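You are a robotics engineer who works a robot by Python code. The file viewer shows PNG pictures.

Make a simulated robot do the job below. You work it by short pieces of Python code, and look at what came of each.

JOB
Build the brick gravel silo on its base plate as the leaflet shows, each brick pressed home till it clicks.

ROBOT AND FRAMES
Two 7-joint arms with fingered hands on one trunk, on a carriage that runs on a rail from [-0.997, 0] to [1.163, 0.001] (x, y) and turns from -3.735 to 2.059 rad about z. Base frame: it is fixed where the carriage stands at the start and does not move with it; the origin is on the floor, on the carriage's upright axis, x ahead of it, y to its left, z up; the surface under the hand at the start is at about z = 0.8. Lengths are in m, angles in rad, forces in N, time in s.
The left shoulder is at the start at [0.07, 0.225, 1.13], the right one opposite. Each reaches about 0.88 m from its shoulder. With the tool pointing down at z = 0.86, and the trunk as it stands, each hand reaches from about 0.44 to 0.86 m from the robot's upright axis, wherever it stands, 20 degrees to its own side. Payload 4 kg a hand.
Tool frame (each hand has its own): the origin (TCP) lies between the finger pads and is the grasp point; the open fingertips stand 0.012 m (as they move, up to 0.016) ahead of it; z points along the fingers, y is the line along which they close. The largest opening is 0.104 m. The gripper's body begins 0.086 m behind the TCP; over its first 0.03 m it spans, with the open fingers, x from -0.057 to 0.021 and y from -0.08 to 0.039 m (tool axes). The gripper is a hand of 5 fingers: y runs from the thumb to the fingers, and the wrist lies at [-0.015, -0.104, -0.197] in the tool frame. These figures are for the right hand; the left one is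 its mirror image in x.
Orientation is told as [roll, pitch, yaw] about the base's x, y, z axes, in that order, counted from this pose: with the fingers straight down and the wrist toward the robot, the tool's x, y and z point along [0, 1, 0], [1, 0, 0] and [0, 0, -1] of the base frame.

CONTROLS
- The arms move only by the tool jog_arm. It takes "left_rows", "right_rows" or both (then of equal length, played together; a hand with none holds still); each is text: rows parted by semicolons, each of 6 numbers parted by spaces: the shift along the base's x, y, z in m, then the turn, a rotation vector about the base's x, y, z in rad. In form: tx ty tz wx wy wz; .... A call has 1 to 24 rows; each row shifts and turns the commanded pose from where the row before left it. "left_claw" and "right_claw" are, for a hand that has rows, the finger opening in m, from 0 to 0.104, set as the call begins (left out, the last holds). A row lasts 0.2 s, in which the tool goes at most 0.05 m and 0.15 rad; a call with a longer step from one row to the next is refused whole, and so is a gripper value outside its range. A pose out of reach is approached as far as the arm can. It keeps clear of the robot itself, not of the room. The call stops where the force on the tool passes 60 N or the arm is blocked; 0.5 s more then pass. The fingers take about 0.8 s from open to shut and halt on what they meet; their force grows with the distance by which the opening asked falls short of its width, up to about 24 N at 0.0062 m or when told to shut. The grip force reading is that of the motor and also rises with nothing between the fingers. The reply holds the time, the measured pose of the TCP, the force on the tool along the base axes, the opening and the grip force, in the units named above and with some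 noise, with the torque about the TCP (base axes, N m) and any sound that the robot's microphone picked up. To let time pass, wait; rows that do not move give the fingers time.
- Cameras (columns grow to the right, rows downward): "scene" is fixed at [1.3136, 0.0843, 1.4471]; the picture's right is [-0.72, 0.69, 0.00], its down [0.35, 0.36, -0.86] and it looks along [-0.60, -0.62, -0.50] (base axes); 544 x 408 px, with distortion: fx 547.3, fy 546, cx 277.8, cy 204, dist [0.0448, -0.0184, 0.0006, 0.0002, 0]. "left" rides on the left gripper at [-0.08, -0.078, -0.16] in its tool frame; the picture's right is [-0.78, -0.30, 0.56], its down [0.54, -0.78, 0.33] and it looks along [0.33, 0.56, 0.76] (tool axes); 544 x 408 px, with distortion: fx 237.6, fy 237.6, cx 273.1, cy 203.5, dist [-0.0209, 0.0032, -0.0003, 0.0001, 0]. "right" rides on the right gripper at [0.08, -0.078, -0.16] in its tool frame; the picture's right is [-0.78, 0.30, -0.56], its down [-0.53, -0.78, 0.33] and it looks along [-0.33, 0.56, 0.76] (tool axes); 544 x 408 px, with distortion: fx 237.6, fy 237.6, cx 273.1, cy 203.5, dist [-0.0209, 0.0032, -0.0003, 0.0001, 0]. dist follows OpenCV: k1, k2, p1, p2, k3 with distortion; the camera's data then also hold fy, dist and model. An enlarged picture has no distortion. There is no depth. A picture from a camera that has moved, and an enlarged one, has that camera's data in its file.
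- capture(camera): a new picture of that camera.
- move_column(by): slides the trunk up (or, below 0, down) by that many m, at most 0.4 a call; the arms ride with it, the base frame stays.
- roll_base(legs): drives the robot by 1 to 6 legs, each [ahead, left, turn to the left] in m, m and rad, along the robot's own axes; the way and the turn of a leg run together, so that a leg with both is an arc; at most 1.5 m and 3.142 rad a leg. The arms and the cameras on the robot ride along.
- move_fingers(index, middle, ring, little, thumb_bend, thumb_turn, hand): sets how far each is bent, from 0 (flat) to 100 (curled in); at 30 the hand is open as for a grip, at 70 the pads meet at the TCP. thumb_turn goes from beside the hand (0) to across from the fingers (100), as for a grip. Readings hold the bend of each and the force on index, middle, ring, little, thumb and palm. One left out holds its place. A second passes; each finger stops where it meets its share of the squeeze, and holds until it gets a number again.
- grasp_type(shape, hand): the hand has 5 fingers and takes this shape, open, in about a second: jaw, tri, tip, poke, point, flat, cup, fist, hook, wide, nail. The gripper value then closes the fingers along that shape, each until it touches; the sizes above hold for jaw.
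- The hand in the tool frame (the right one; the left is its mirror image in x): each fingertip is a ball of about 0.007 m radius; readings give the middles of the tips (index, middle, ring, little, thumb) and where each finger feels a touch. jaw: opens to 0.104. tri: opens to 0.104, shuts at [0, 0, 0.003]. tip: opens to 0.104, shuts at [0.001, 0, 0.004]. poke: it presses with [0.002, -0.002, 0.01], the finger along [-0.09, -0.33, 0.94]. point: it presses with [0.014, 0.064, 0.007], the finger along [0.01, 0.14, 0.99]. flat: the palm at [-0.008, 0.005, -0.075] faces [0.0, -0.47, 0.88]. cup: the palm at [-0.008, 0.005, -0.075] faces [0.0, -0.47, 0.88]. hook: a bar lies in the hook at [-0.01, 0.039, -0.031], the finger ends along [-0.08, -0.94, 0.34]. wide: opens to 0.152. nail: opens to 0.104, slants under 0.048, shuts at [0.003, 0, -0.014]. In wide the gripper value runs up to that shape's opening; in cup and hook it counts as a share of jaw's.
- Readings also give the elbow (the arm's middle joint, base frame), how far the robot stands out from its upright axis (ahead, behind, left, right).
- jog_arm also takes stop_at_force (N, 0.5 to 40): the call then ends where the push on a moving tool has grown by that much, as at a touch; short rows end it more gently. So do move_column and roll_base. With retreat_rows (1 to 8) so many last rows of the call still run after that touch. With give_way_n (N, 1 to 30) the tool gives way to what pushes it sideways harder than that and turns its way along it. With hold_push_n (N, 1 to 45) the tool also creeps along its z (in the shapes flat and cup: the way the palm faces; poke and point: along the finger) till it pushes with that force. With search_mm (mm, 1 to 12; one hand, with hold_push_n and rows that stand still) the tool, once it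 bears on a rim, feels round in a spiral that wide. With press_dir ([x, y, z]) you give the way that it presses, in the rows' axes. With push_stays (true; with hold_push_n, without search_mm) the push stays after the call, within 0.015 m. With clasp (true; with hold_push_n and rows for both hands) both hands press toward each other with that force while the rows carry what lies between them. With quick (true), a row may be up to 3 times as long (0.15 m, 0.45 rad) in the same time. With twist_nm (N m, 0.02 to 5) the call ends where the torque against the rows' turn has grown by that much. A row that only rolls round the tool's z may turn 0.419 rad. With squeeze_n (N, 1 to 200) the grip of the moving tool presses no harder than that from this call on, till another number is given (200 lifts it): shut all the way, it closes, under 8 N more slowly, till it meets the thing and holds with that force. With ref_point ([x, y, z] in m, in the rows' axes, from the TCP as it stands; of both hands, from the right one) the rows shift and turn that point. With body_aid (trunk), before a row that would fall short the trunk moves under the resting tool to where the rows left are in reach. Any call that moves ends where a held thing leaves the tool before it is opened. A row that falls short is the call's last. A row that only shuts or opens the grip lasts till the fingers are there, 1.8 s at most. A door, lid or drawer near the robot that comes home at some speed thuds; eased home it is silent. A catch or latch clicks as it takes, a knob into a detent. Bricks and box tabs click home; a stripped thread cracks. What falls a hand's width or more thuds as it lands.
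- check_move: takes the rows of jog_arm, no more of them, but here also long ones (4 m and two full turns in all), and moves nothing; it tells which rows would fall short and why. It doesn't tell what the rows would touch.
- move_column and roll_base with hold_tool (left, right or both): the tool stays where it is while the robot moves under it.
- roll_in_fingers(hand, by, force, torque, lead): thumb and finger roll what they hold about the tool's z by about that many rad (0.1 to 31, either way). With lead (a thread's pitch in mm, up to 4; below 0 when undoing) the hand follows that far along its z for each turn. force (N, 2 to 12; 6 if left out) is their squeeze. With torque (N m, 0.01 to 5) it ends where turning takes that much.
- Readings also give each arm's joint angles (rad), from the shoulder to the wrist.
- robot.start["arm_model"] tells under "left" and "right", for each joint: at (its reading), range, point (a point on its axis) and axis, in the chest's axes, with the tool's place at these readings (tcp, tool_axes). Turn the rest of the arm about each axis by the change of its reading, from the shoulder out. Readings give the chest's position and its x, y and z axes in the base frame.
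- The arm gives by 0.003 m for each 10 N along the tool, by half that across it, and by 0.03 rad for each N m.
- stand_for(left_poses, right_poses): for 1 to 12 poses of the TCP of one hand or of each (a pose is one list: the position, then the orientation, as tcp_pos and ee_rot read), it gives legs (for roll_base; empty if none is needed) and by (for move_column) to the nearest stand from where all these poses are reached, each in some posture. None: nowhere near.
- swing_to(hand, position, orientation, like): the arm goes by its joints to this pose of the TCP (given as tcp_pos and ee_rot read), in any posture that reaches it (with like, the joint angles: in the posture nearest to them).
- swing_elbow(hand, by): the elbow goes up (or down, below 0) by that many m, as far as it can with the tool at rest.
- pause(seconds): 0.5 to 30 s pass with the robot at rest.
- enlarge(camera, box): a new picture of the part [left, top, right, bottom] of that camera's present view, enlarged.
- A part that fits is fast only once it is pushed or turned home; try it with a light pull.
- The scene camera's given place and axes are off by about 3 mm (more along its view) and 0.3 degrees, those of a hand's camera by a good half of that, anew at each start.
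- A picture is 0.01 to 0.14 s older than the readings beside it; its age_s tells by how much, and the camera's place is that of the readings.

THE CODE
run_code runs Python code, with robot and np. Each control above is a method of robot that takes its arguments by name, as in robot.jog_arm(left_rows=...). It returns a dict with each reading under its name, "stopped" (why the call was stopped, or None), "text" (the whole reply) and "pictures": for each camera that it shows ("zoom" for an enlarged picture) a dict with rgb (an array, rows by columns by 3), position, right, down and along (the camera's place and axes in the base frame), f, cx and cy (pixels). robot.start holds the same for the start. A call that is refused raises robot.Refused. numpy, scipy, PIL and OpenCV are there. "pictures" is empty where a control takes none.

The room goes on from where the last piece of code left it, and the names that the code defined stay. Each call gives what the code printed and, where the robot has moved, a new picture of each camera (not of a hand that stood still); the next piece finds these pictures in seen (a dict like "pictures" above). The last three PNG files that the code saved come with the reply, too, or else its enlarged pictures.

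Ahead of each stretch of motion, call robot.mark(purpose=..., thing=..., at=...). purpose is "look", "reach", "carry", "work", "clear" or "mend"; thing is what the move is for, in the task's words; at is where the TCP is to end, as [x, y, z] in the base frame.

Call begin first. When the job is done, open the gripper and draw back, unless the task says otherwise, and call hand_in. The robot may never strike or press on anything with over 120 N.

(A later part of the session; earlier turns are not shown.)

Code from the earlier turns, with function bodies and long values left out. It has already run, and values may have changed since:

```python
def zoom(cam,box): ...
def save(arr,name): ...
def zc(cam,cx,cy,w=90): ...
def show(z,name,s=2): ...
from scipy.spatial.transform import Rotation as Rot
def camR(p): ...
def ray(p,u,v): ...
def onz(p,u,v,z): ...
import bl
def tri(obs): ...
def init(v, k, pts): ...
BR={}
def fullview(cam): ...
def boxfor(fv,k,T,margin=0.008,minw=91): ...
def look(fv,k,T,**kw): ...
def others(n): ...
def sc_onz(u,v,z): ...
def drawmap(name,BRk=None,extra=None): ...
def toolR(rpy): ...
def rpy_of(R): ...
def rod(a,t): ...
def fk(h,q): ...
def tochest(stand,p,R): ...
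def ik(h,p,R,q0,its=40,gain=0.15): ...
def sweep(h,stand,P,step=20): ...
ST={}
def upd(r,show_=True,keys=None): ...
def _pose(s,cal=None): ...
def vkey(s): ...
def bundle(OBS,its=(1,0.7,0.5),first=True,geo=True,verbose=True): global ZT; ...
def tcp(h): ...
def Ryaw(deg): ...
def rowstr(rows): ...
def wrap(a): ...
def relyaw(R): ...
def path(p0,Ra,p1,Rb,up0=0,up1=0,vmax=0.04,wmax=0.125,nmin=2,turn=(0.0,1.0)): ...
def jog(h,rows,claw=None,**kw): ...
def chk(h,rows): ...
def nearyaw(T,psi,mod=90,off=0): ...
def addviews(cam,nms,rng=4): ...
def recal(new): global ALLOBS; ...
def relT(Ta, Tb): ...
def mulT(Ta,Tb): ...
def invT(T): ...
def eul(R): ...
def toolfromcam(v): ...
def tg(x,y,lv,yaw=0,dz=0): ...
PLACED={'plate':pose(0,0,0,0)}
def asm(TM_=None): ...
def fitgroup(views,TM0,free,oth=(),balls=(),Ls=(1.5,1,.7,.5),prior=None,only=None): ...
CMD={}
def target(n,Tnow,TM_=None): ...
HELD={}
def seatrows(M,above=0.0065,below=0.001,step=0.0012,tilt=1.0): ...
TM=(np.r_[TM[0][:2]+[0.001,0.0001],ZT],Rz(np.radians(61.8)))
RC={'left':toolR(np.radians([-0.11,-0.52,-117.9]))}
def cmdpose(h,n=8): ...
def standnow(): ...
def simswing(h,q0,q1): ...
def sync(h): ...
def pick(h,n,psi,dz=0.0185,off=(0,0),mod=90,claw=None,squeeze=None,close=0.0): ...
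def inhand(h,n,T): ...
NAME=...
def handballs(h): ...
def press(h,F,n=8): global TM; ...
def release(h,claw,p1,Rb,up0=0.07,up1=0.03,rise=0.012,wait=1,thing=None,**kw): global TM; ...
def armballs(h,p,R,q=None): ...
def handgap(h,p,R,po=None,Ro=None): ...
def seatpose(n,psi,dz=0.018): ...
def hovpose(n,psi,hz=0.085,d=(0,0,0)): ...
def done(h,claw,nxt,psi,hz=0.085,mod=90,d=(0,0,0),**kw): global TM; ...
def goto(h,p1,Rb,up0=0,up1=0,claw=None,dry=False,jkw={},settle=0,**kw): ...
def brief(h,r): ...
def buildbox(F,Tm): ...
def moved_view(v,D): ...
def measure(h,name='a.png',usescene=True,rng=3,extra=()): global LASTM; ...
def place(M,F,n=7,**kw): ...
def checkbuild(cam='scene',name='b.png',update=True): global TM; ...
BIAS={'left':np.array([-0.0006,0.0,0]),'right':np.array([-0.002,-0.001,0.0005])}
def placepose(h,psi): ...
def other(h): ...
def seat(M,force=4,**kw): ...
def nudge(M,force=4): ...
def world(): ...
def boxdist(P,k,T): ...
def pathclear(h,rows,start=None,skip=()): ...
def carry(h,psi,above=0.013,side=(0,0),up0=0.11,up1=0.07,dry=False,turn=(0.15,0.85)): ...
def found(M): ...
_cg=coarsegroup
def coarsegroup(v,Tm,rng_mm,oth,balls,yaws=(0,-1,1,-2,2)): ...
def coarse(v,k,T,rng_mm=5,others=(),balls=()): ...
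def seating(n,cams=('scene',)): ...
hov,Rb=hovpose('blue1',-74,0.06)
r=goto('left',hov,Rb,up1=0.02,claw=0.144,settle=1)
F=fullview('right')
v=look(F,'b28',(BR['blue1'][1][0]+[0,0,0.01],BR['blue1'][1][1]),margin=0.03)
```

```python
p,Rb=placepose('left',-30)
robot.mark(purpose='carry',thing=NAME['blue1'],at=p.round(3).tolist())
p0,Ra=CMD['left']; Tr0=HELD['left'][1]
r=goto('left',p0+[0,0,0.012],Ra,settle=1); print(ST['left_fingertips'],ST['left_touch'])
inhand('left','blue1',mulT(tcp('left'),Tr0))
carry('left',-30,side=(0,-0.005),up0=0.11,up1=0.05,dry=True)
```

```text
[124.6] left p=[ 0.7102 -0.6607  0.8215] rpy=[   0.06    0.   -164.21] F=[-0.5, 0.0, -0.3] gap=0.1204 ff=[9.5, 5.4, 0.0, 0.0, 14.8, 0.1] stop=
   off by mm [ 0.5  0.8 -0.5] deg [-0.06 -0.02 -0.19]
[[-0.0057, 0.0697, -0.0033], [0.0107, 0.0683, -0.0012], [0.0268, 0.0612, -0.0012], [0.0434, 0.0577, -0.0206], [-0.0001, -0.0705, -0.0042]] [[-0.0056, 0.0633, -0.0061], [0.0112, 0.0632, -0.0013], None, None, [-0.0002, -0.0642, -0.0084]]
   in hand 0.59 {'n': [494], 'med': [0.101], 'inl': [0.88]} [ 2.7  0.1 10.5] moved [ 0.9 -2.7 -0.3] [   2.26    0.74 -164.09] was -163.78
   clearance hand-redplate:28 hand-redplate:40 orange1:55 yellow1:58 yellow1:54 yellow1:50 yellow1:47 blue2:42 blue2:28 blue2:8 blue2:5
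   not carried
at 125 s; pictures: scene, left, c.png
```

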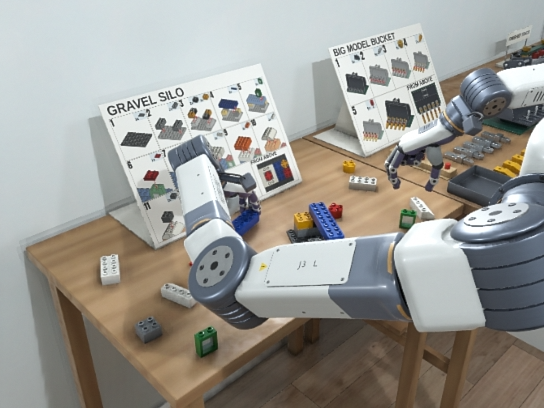

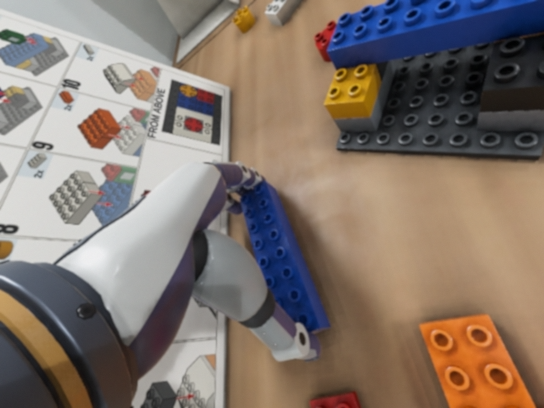

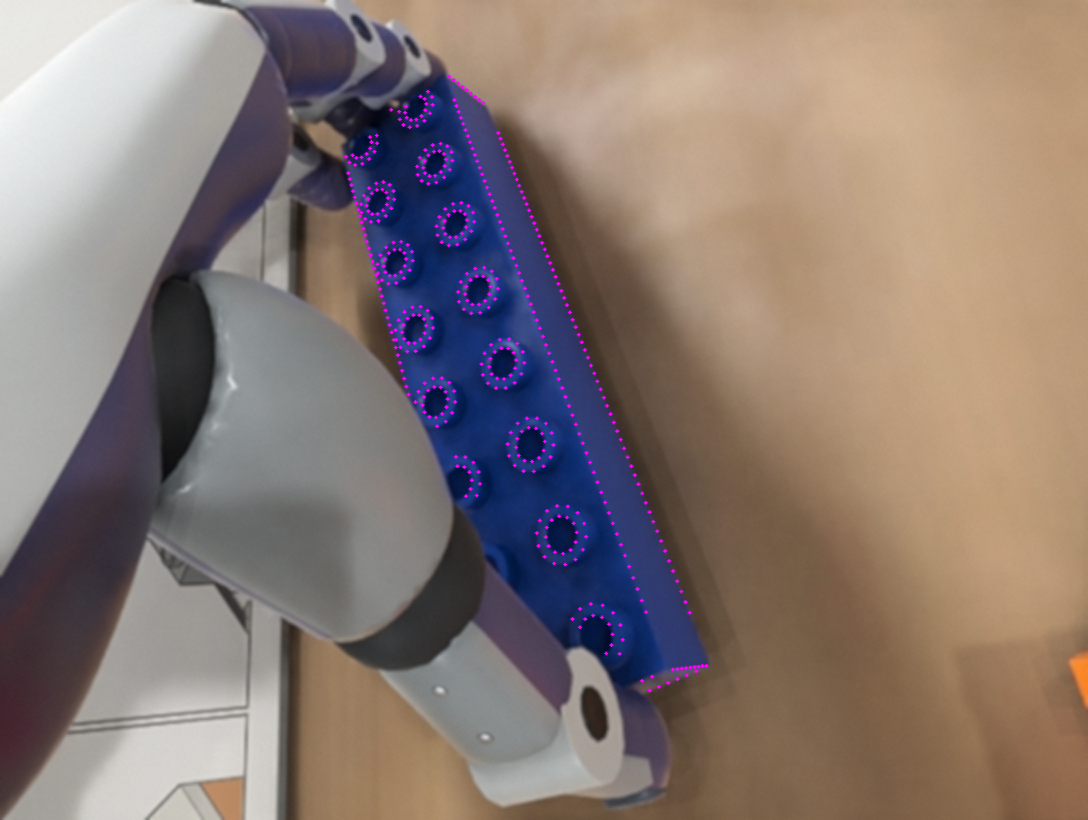

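```python
def placepose(h,psi,level=True):
    n,Tr=HELD[h]; Tn=mulT((np.zeros(3),Ryaw(psi-90)),Tr); Tt=target(n,Tn)
    Rb=Tt[1]@Tr[1].T if level else Rz(wrap(yawof(Tt[1])-yawof(Tn[1])))@Ryaw(psi-90)
    return Tt[0]-Rb@Tr[0]+BIAS[h],Rb
if carry('left',-30,side=(0,-0.007),up0=0.11,up1=0.05): M=measure('left',extra=['right']); print(ST['left_fingertips'],ST['left_touch'])
```

```text
clearance hand-redplate:28 hand-redplate:40 orange1:55 yellow1:58 yellow1:55 yellow1:51 yellow1:48 blue2:43 blue2:30 blue2:10 blue2:7
[127.7] left p=[ 0.6349 -0.532   0.8692] rpy=[  -2.12   -0.69 -120.26] F=[0.1, -0.4, 0.1] gap=0.1203 ff=[10.9, 5.8, 0.1, 0.0, 17.0, 0.0] stop=
   off by mm [-0.   0.5  0.3] deg [ 0.01 -0.09 -0.49]
   q [0.995, 0.405, -1.084, 1.88, 0.714, -1.395, 0.695] elbow [0.9884, -0.3395, 0.9637]
 brick 0.65 {'n': [476], 'med': [0.084], 'inl': [0.92]} in hand [ 3.7  0.2 10.8] | build 0.57 {'n': 2923, 'med': 0.143, 'inl': 0.63} [ 0.9 -0.5  0.3] [ 0.04 -0.04 60.45]
 hand to seat mm [ -5.25   2.95 -12.68] deg [-0.09  0.82  0.41] (along u,v [-0.03  6.02] )
 scene 0.44 {'n': 2095, 'med': 0.085, 'inl': 0.81} 0.34 {'n': [214], 'med': [0.074], 'inl': [0.5]} differs mm [-0.02  0.    0.02] used
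 both to seat mm [ -5.27   2.94 -12.69] deg [-0.1   0.87  0.39] (along u,v [-0.05  6.03] )
 right 0.64 {'n': 3306, 'med': 0.084, 'inl': 0.83} 0.67 {'n': [479], 'med': [0.099], 'inl': [0.92]} differs mm [0.22 0.04 0.15] used
 both to seat mm [ -5.25   2.84 -12.9 ] deg [-0.06  0.69  0.43] (along u,v [-0.13  5.95] )
[[-0.0063, 0.0693, -0.0016], [0.0107, 0.0683, -0.0012], [0.0268, 0.0612, -0.0012], [0.0434, 0.0577, -0.0206], [-0.0001, -0.0705, -0.0042]] [[-0.0065, 0.0631, -0.0053], [0.0112, 0.0624, -0.0014], None, None, [-0.0006, -0.064, -0.0073]]
at 128 s; pictures: scene, left, b.png, a.png
```

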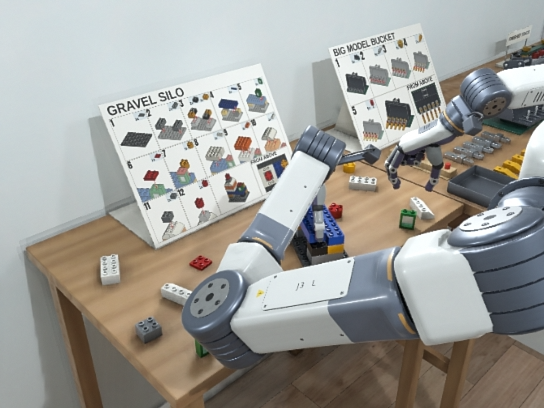

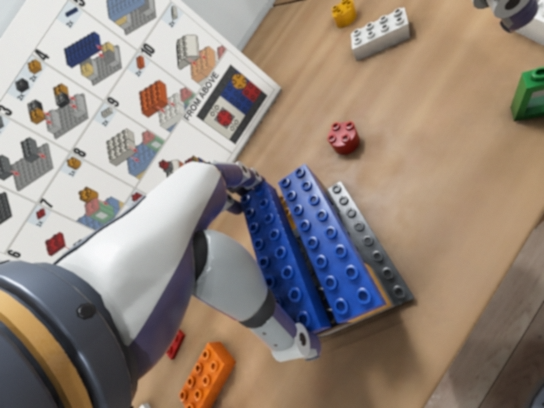

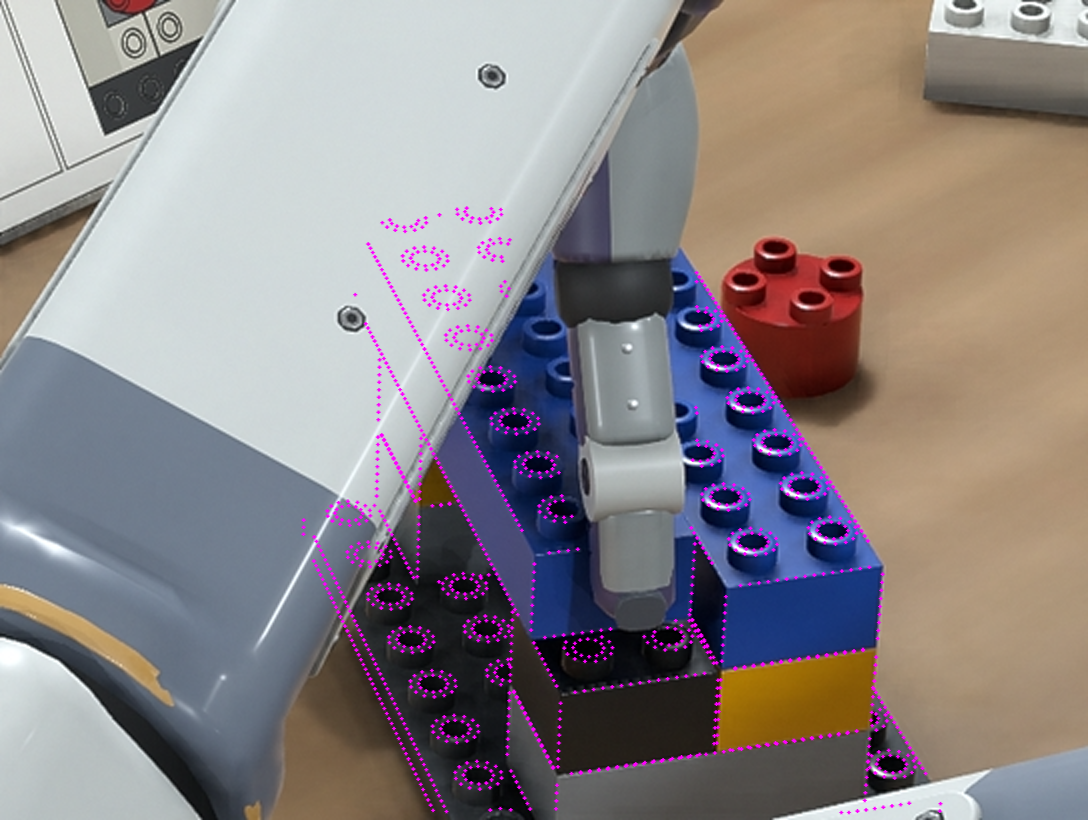

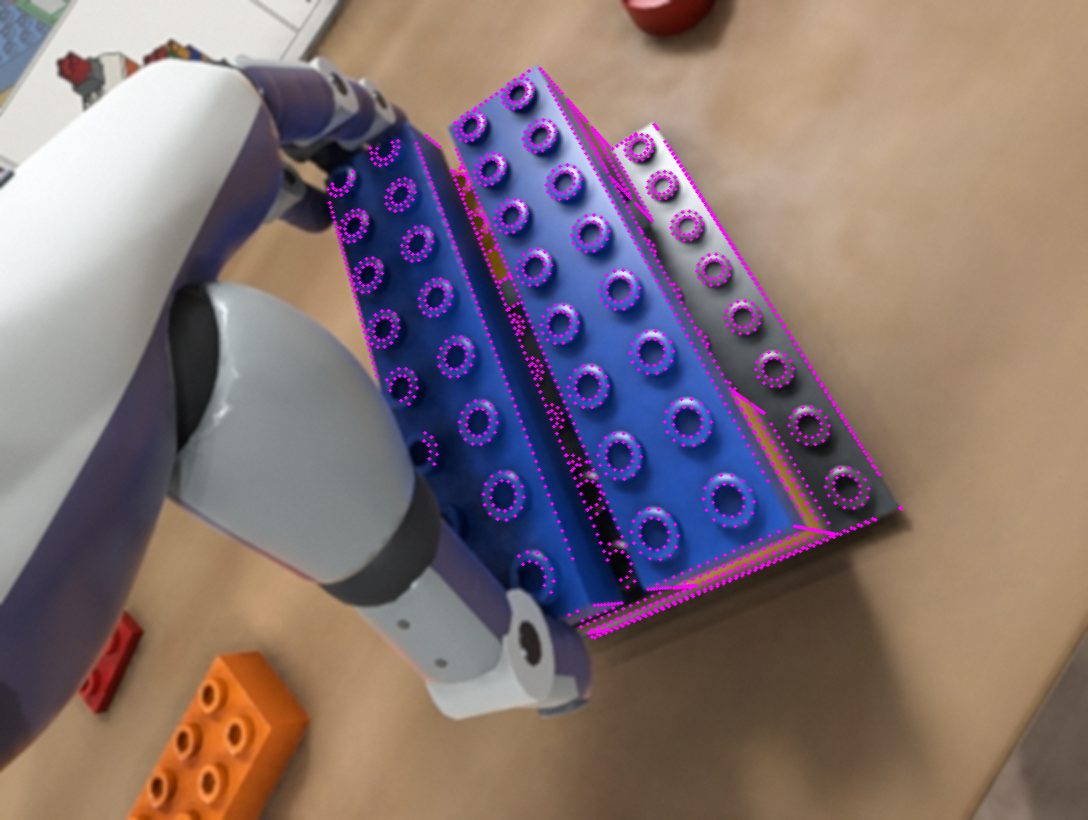

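```python
def press(h,F,n=8):
    r=jog(h,[np.zeros(6)]*n,hold_push_n=F,press_dir=[0,0,-1]); heard=r.get('heard'); print('   heard',heard,'tips',ST[h+'_fingertips'],'M',ST[h+'_moment'])
    M=measure(h,extra=[other(h)]); return heard,M
M2=seat(M)
if found(M2): heard,M3=press('left',26,8)
```

```text
[129.9] left p=[ 0.6284 -0.5297  0.8606] rpy=[  -2.64   -1.15 -119.46] F=[0.4, -0.8, 0.8] gap=0.1192 ff=[11.4, 6.0, 0.0, 0.0, 17.6, 0.0] stop=stopped in row 8 (left hand): the force on the tool changed by as much as was asked; the c
 brick 0.58 {'n': [432], 'med': [0.086], 'inl': [0.89]} in hand [ 2.2 -1.4 12.1] | build 0.58 {'n': 2744, 'med': 0.122, 'inl': 0.67} [-0.7  0.8 -0.3] [-0.03 -0.12 60.48]
 hand to seat mm [ 0.19 -0.17 -3.37] deg [-0.04  0.04  0.11] (along u,v [-0.06 -0.25] )
 scene 0.46 {'n': 1858, 'med': 0.09, 'inl': 0.81} 0.3 {'n': [200], 'med': [0.086], 'inl': [0.45]} differs mm [ 0.15 -0.1  -0.06] not used
 right 0.65 {'n': 3279, 'med': 0.084, 'inl': 0.85} 0.67 {'n': [467], 'med': [0.109], 'inl': [0.9]} differs mm [0.13 0.   0.1 ] used
 both to seat mm [ 0.25 -0.26 -3.58] deg [ 0.01 -0.04  0.09] (along u,v [-0.12 -0.34] )
[131.6] left p=[ 0.6281 -0.5288  0.8543] rpy=[  -2.69   -1.83 -119.75] F=[3.2, 4.4, 24.8] gap=0.1213 ff=[10.7, 4.8, 0.0, 0.0, 21.4, 0.1] stop=
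   heard None tips [[-0.0064, 0.0698, -0.0027], [0.011, 0.069, -0.0009], [0.0268, 0.0612, -0.0012], [0.0434, 0.0577, -0.0206], [-0.0017, -0.0692, -0.0043]] M [0.23, -0.09, -0.04]
 brick 0.48 {'n': [383], 'med': [0.09], 'inl': [0.9]} in hand [4.4 0.8 7.7] | build 0.57 {'n': 2695, 'med': 0.137, 'inl': 0.62} [-0.2 -0.5  0.8] [-0.05 -0.04 60.64]
 hand to seat mm [ 0.14  0.87 -0.41] deg [1.95 0.33 0.46] (along u,v [0.82 0.3 ] )
 scene 0.43 {'n': 1700, 'med': 0.093, 'inl': 0.82} 0.23 {'n': [142], 'med': [0.08], 'inl': [0.35]} differs mm [-0.39 -0.35  0.8 ] not used
 right 0.64 {'n': 3269, 'med': 0.081, 'inl': 0.85} 0.66 {'n': [420], 'med': [0.106], 'inl': [0.91]} differs mm [0.59 0.08 0.39] used
 both to seat mm [ 0.22 -0.16 -1.51] deg [1.35 0.5  0.12] (along u,v [-0.04 -0.27] )
at 132 s; pictures: scene, left, b.png, a.png
```

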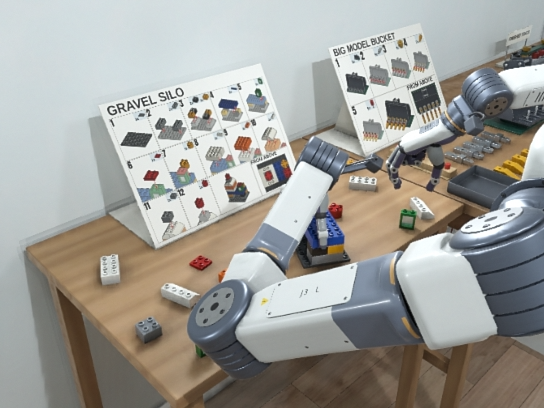

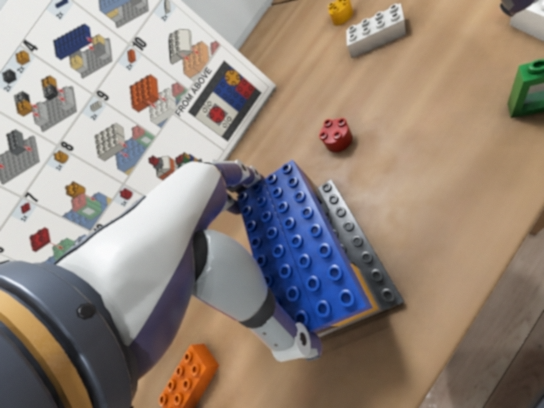

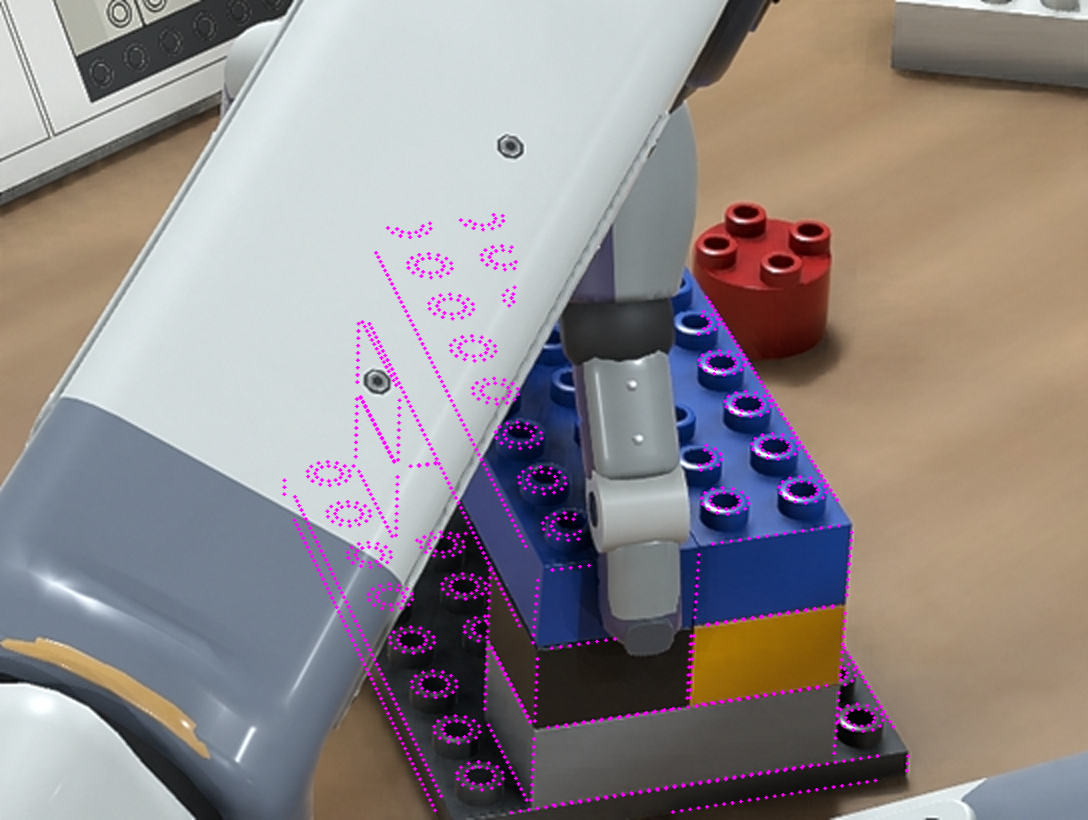

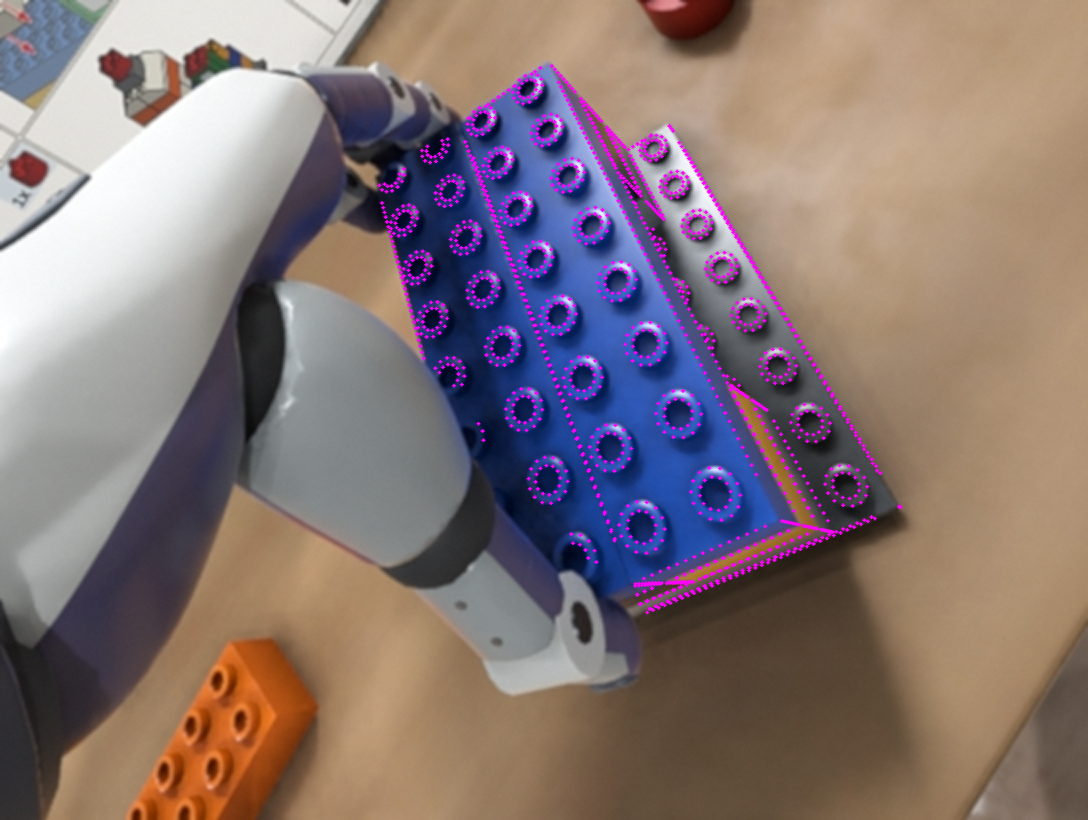

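```python
ax=-TM[1][:,1]; w=ax*np.radians(1.5)
rows=[np.r_[0,0,0,w/3]]*3+[np.zeros(6)]*3
r=jog('left',rows,hold_push_n=30,press_dir=[0,0,-1]); RC['left']=Rot.from_rotvec(w).as_matrix()@RC['left']
print(r.get('heard'),ST['left_fingertips'],ST['left_touch'],ST['left_moment'])
M3=measure('left',extra=['right'])
```

```text
[133.4] left p=[ 0.6296 -0.5288  0.8521] rpy=[  -2.92   -0.63 -119.69] F=[5.0, 5.7, 28.2] gap=0.1213 ff=[12.6, 5.2, 0.1, 0.1, 25.8, 0.1] stop= heard: click
click [[-0.0064, 0.0698, -0.0027], [0.0104, 0.0681, -0.0008], [0.0268, 0.0612, -0.0012], [0.0434, 0.0577, -0.0206], [-0.0017, -0.0692, -0.0043]] [[-0.0066, 0.0631, -0.0114], [0.011, 0.0633, -0.0011], None, None, [-0.0009, -0.0644, -0.013]] [0.18, -0.06, -0.13]
 brick 0.48 {'n': [388], 'med': [0.112], 'inl': [0.86]} in hand [2.5 1.5 7.5] | build 0.57 {'n': 2719, 'med': 0.143, 'inl': 0.62} [-0.6 -0.2  0.1] [-0.03 -0.09 60.62]
 hand to seat mm [0.11 0.71 0.88] deg [ 0.46 -0.23  0.41] (along u,v [0.67 0.25] )
 scene 0.45 {'n': 1782, 'med': 0.092, 'inl': 0.82} 0.27 {'n': [144], 'med': [0.135], 'inl': [0.37]} differs mm [-0.8   0.22  0.68] not used
 right 0.64 {'n': 3267, 'med': 0.078, 'inl': 0.86} 0.62 {'n': [397], 'med': [0.113], 'inl': [0.88]} differs mm [0.49 0.03 0.36] used
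 both to seat mm [ 0.17 -0.1  -0.06] deg [-0.02 -0.06  0.12] (along u,v [-0.01 -0.2 ] )
at 133 s; pictures: scene, b.png, a.png
```

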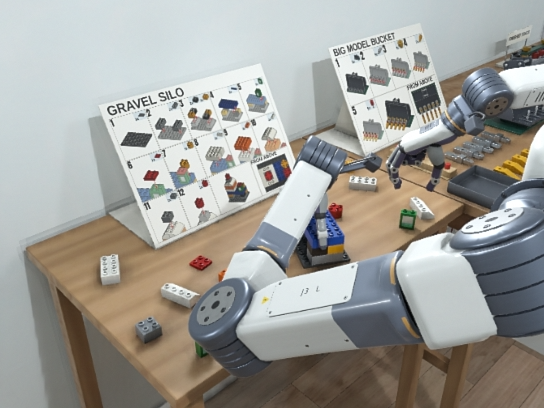

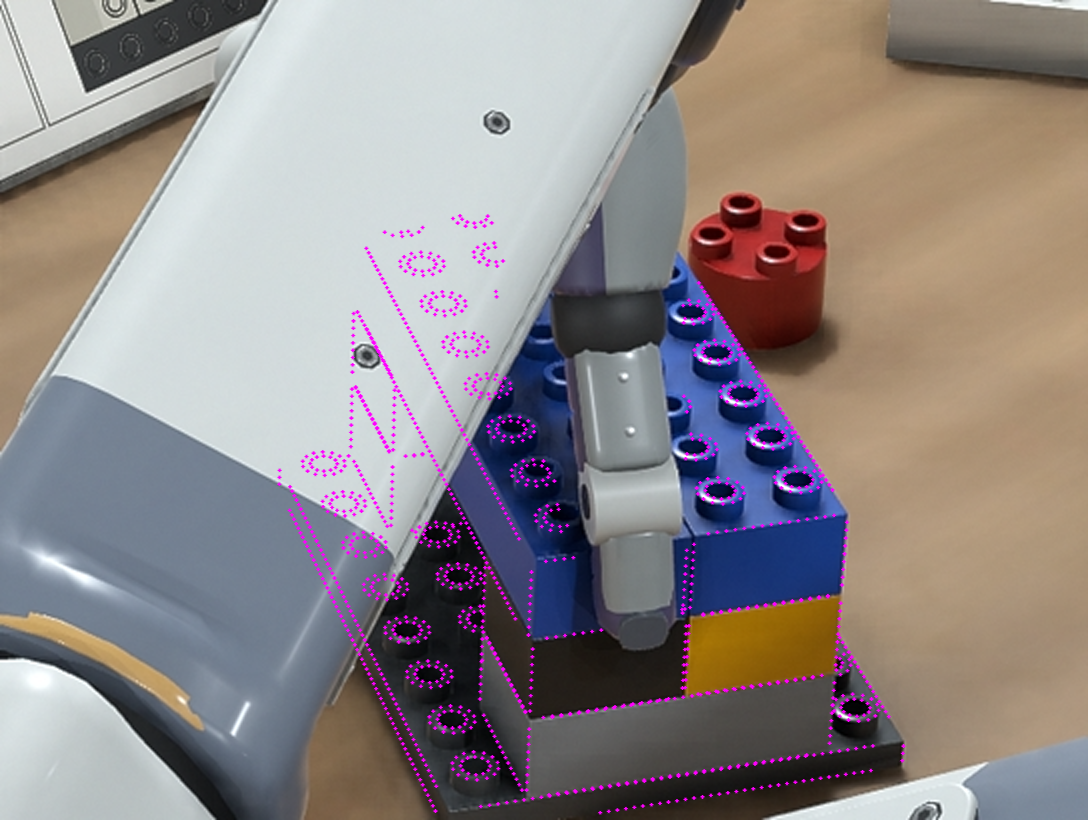

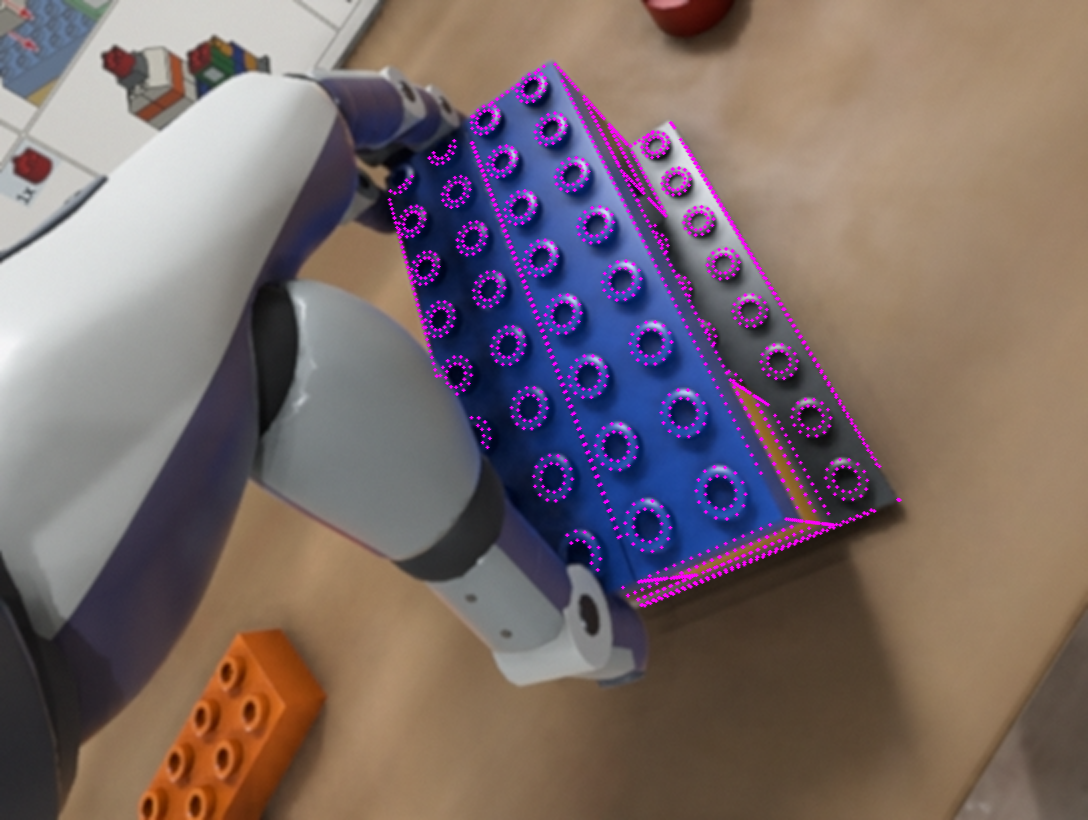

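```python
r=done('left',0.144,'win1',-96,hz=0.105,mod=180,up0=0.06,rise=0.018)
va=checkbuild('scene'); seating('blue1',('scene','right'))
hov,Rb=hovpose('win2',30,0.07)
robot.mark(purpose='reach',thing=NAME['win2'],at=(BR['win2'][1][0]+[0,0,0.028]).round(3).tolist())
r=upd(robot.grasp_type(shape='tip',hand='right')); brief('right',r); print(ST['right_fingertips'],ST['right_bend'])
sync('right'); r=goto('right',hov,Rb,claw=0.046,settle=1); print(ST['right_fingertips'],ST['right_bend'])
new=addviews('right',['win2','slope2','rround'])
F=fullview('scene'); v=look(F,'win',(BR['win2'][1][0]+[0,0,0.04],BR['win2'][1][1]),margin=0.04); show({'rgb':v.rgb},'a.png')
```

```text
commanded minus measured mm [ -0.1  -1.3 -17.8] F 28.2
[137.3] left p=[ 0.9538 -0.4469  0.9064] rpy=[  0.06  -0.17 174.06] F=[0.4, -0.3, -0.3] gap=0.1433 ff=[0.0, 0.1, 0.0, 0.0, 0.0, 0.0] stop=
   off by mm [-0.5  1.8  0.9] deg [-0.04  0.18 -0.28] q [0.815, 1.152, -0.681, 1.768, 1.93, -1.55, -1.168]
 build from scene 0.55 {'n': 2144, 'med': 0.079, 'inl': 0.9} shift mm [ 0.37 -1.19  0.  ] at [ 0.6173 -0.5238  0.8005] yaw 60.24 ok
   scene 0.6 {'n': 2697, 'med': 0.078, 'inl': 0.9}
   right 0.63 {'n': 3006, 'med': 0.071, 'inl': 0.89}
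 seating blue1 {'n': [661, 530], 'med': [0.081, 0.067], 'inl': [0.94, 0.97]} corner heights mm [0.06, -0.01, 0.04, -0.03]
[138.2] right p=[ 0.4257 -0.4394  0.9055] rpy=[  0.     0.17 -60.22] F=[-0.4, -0.2, -0.3] gap=0.1037 ff=[0.0, 0.0, 0.0, 0.0, 0.0, 0.0] stop=
[[0.0011, 0.058, 0.0034], [-0.0089, -0.0038, -0.0445], [-0.0255, -0.0064, -0.0554], [-0.0373, -0.0097, -0.0613], [-0.0004, -0.0591, 0.0015]] [30.0, 92.0, 95.0, 96.0, 33.0, 97.0]
[139.4] right p=[ 0.424  -0.4398  0.8705] rpy=[  0.     0.17 -60.22] F=[0.4, -0.3, -0.2] gap=0.0454 ff=[0.1, 0.0, 0.0, 0.1, 0.0, 0.0] stop=
   off by mm [-0.3 -0.3  0. ] deg [ 0.15  0.09 -0.2 ]
[[-0.0008, 0.0282, 0.0036], [-0.0095, -0.0045, -0.048], [-0.0255, -0.0069, -0.055], [-0.0363, -0.0096, -0.0619], [-0.0005, -0.0317, 0.0038]] [54.0, 93.0, 95.0, 96.0, 52.0, 100.0]
right win2 0.6 [ 0.1 -0.3  0.4] -0.5 {'n': [172], 'med': [0.12], 'inl': [0.74]}
right slope2 0.91 [ 0.5 -0.3  0.4] -0.2 {'n': [36], 'med': [0.013], 'inl': [1.0]}
right rround 0.7 [-0.3 -0.   0.1] -0.1 {'n': [152], 'med': [0.056], 'inl': [0.86]}
at 139 s; pictures: scene, right, left, b.png, a.png
```

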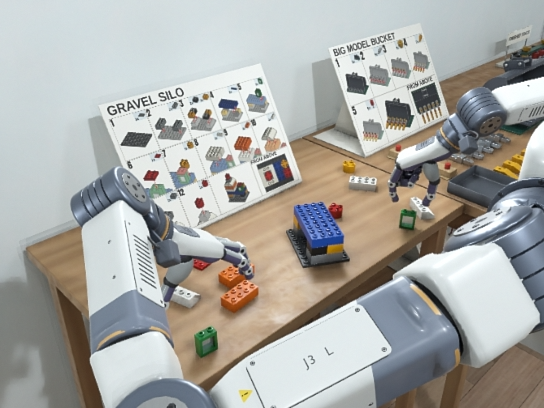

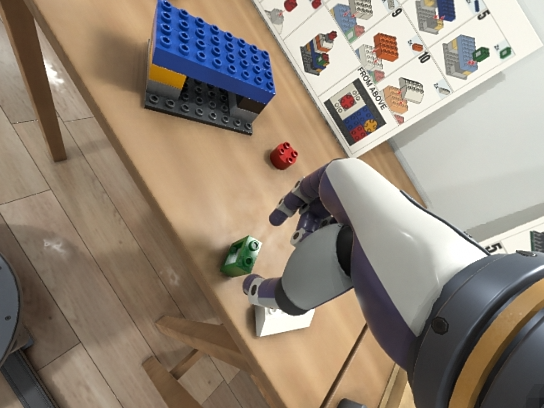

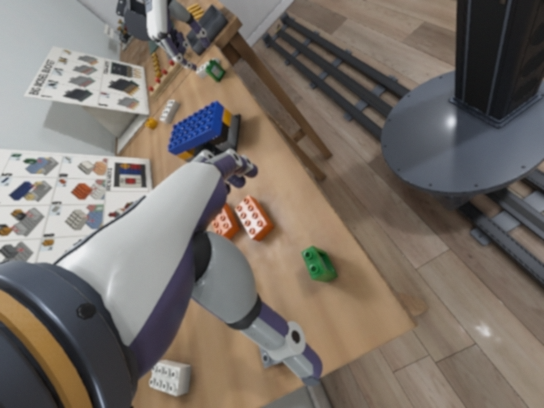

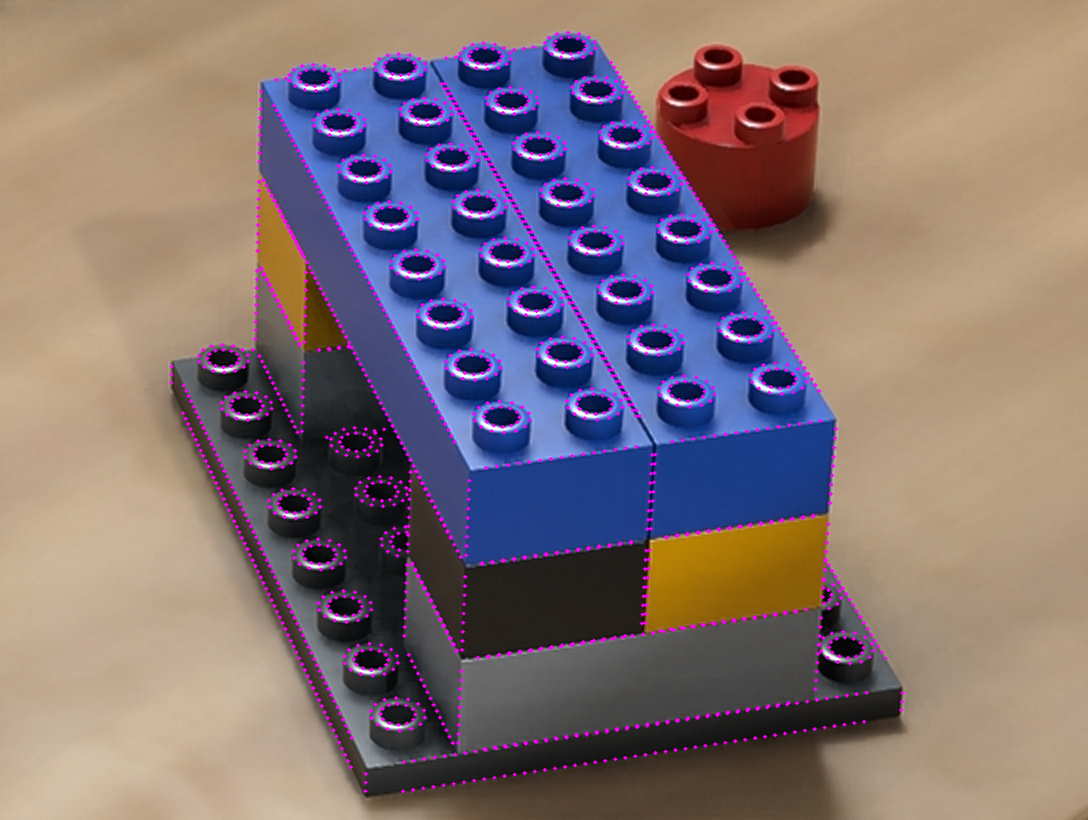

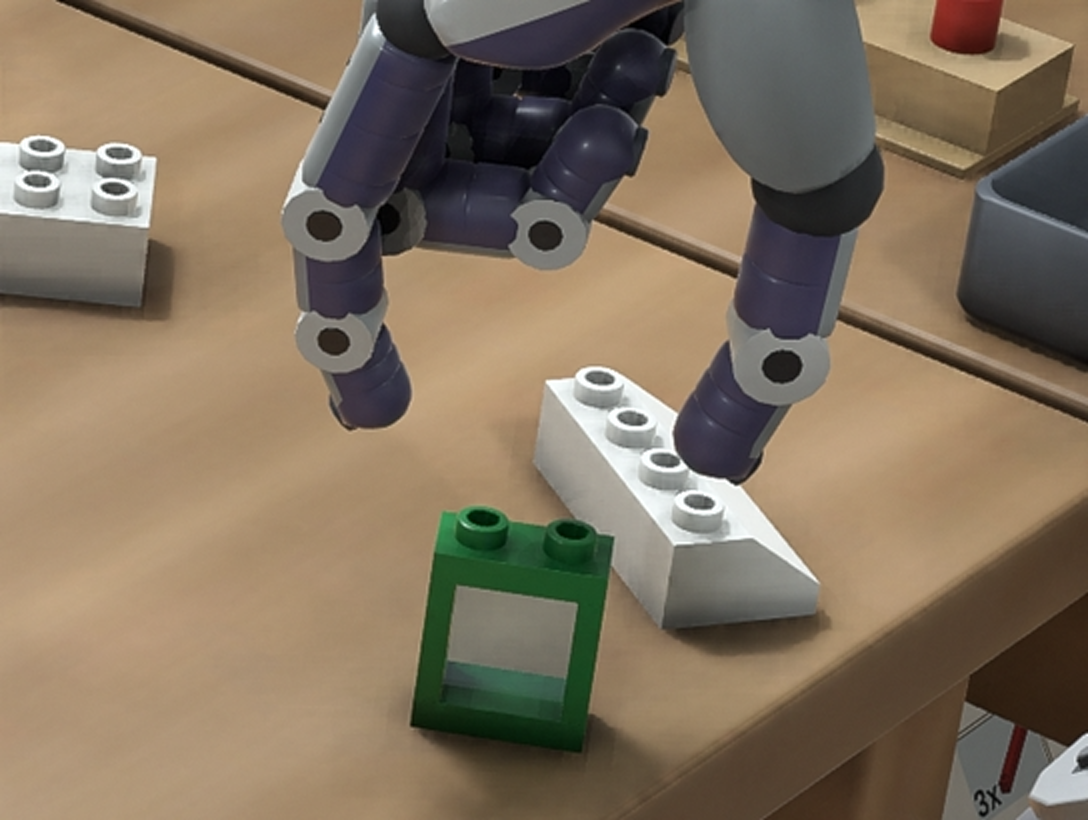

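```python
BIAS['right']=np.array([-0.0015,-0.0005,0.0005])
if pick('right','win2',30,dz=0.028,off=(0.0005,0.0012),mod=180):
    if carry('right',-30,up0=0.13,up1=0.06): M=measure('right',extra=['left'])
```

```text
[140.3] right p=[ 0.4244 -0.4404  0.8297] rpy=[  0.11   0.17 -60.22] F=[-0.2, 0.0, 0.1] gap=0.046 ff=[0.0, 0.0, 0.1, 0.1, 0.0, 0.0] stop=
   off by mm [-0.9 -0.1  1.2] deg [ 0.21 -0.01 -0.2 ]
[141.7] right p=[ 0.4246 -0.4408  0.8296] rpy=[  0.     0.17 -60.22] F=[-1.1, -0.1, -0.3] gap=0.0287 ff=[15.1, 0.0, 0.0, 0.1, 15.0, 0.0] stop=
   tips [[-0.0002, 0.0204, 0.0034], [-0.0085, -0.0045, -0.049], [-0.0247, -0.0073, -0.0568], [-0.0354, -0.0082, -0.0638], [0.0004, -0.0195, 0.002]] touch [[-0.0002, 0.0156, 0.0036], None, None, None, [0.0002, -0.0153, 0.0018]]
   in hand 0.55 {'n': [139], 'med': [0.053], 'inl': [0.86]} [-0.6  0.3 29.3] moved [-0.2 -1.8 -0.2] [ -0.22  -0.41 119.7 ] was 119.98
   clearance hand-slope2:34 slope2:38 slope2:58 slope2:92 blue2:92 blue2:79 blue2:67 blue2:57 blue2:49 blue2:44 blue2:38 blue1:22 blue1:9
[145.0] right p=[ 0.6488 -0.4865  0.9074] rpy=[  -0.11   -0.29 -119.35] F=[0.6, -0.3, -0.2] gap=0.0245 ff=[22.2, 0.1, 0.1, 0.1, 22.3, 0.0] stop=
   off by mm [1.4 0.2 0.1] deg [-0.1  -0.07  0.33]
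   q [1.719, 0.197, -1.791, 1.908, 1.134, -1.747, 2.224] elbow [0.3759, -0.4053, 1.177]
 brick 0.65 {'n': [135], 'med': [0.033], 'inl': [0.94]} in hand [-1.7  1.5 28.1] | build 0.55 {'n': 2648, 'med': 0.089, 'inl': 0.83} [-1.5 -0.2 -0. ] [ 0.   -0.16 60.39]
 hand to seat mm [ -0.13   0.62 -14.73] deg [-0.02 -0.66  0.48] (along u,v [0.43 0.42] )
 scene 0.58 {'n': 2950, 'med': 0.088, 'inl': 0.87} 0.66 {'n': [78], 'med': [0.076], 'inl': [0.9]} differs mm [-0.05 -0.1   0.15] used
 both to seat mm [ -0.29   0.55 -14.96] deg [-0.04 -0.65  0.57] (along u,v [0.3  0.52] )
 left 0.47 {'n': 2611, 'med': 0.161, 'inl': 0.6} 0.59 {'n': [108], 'med': [0.237], 'inl': [0.52]} differs mm [-0.22  0.59  0.1 ] not used
at 145 s; pictures: scene, right, c.png, b.png, a.png
```

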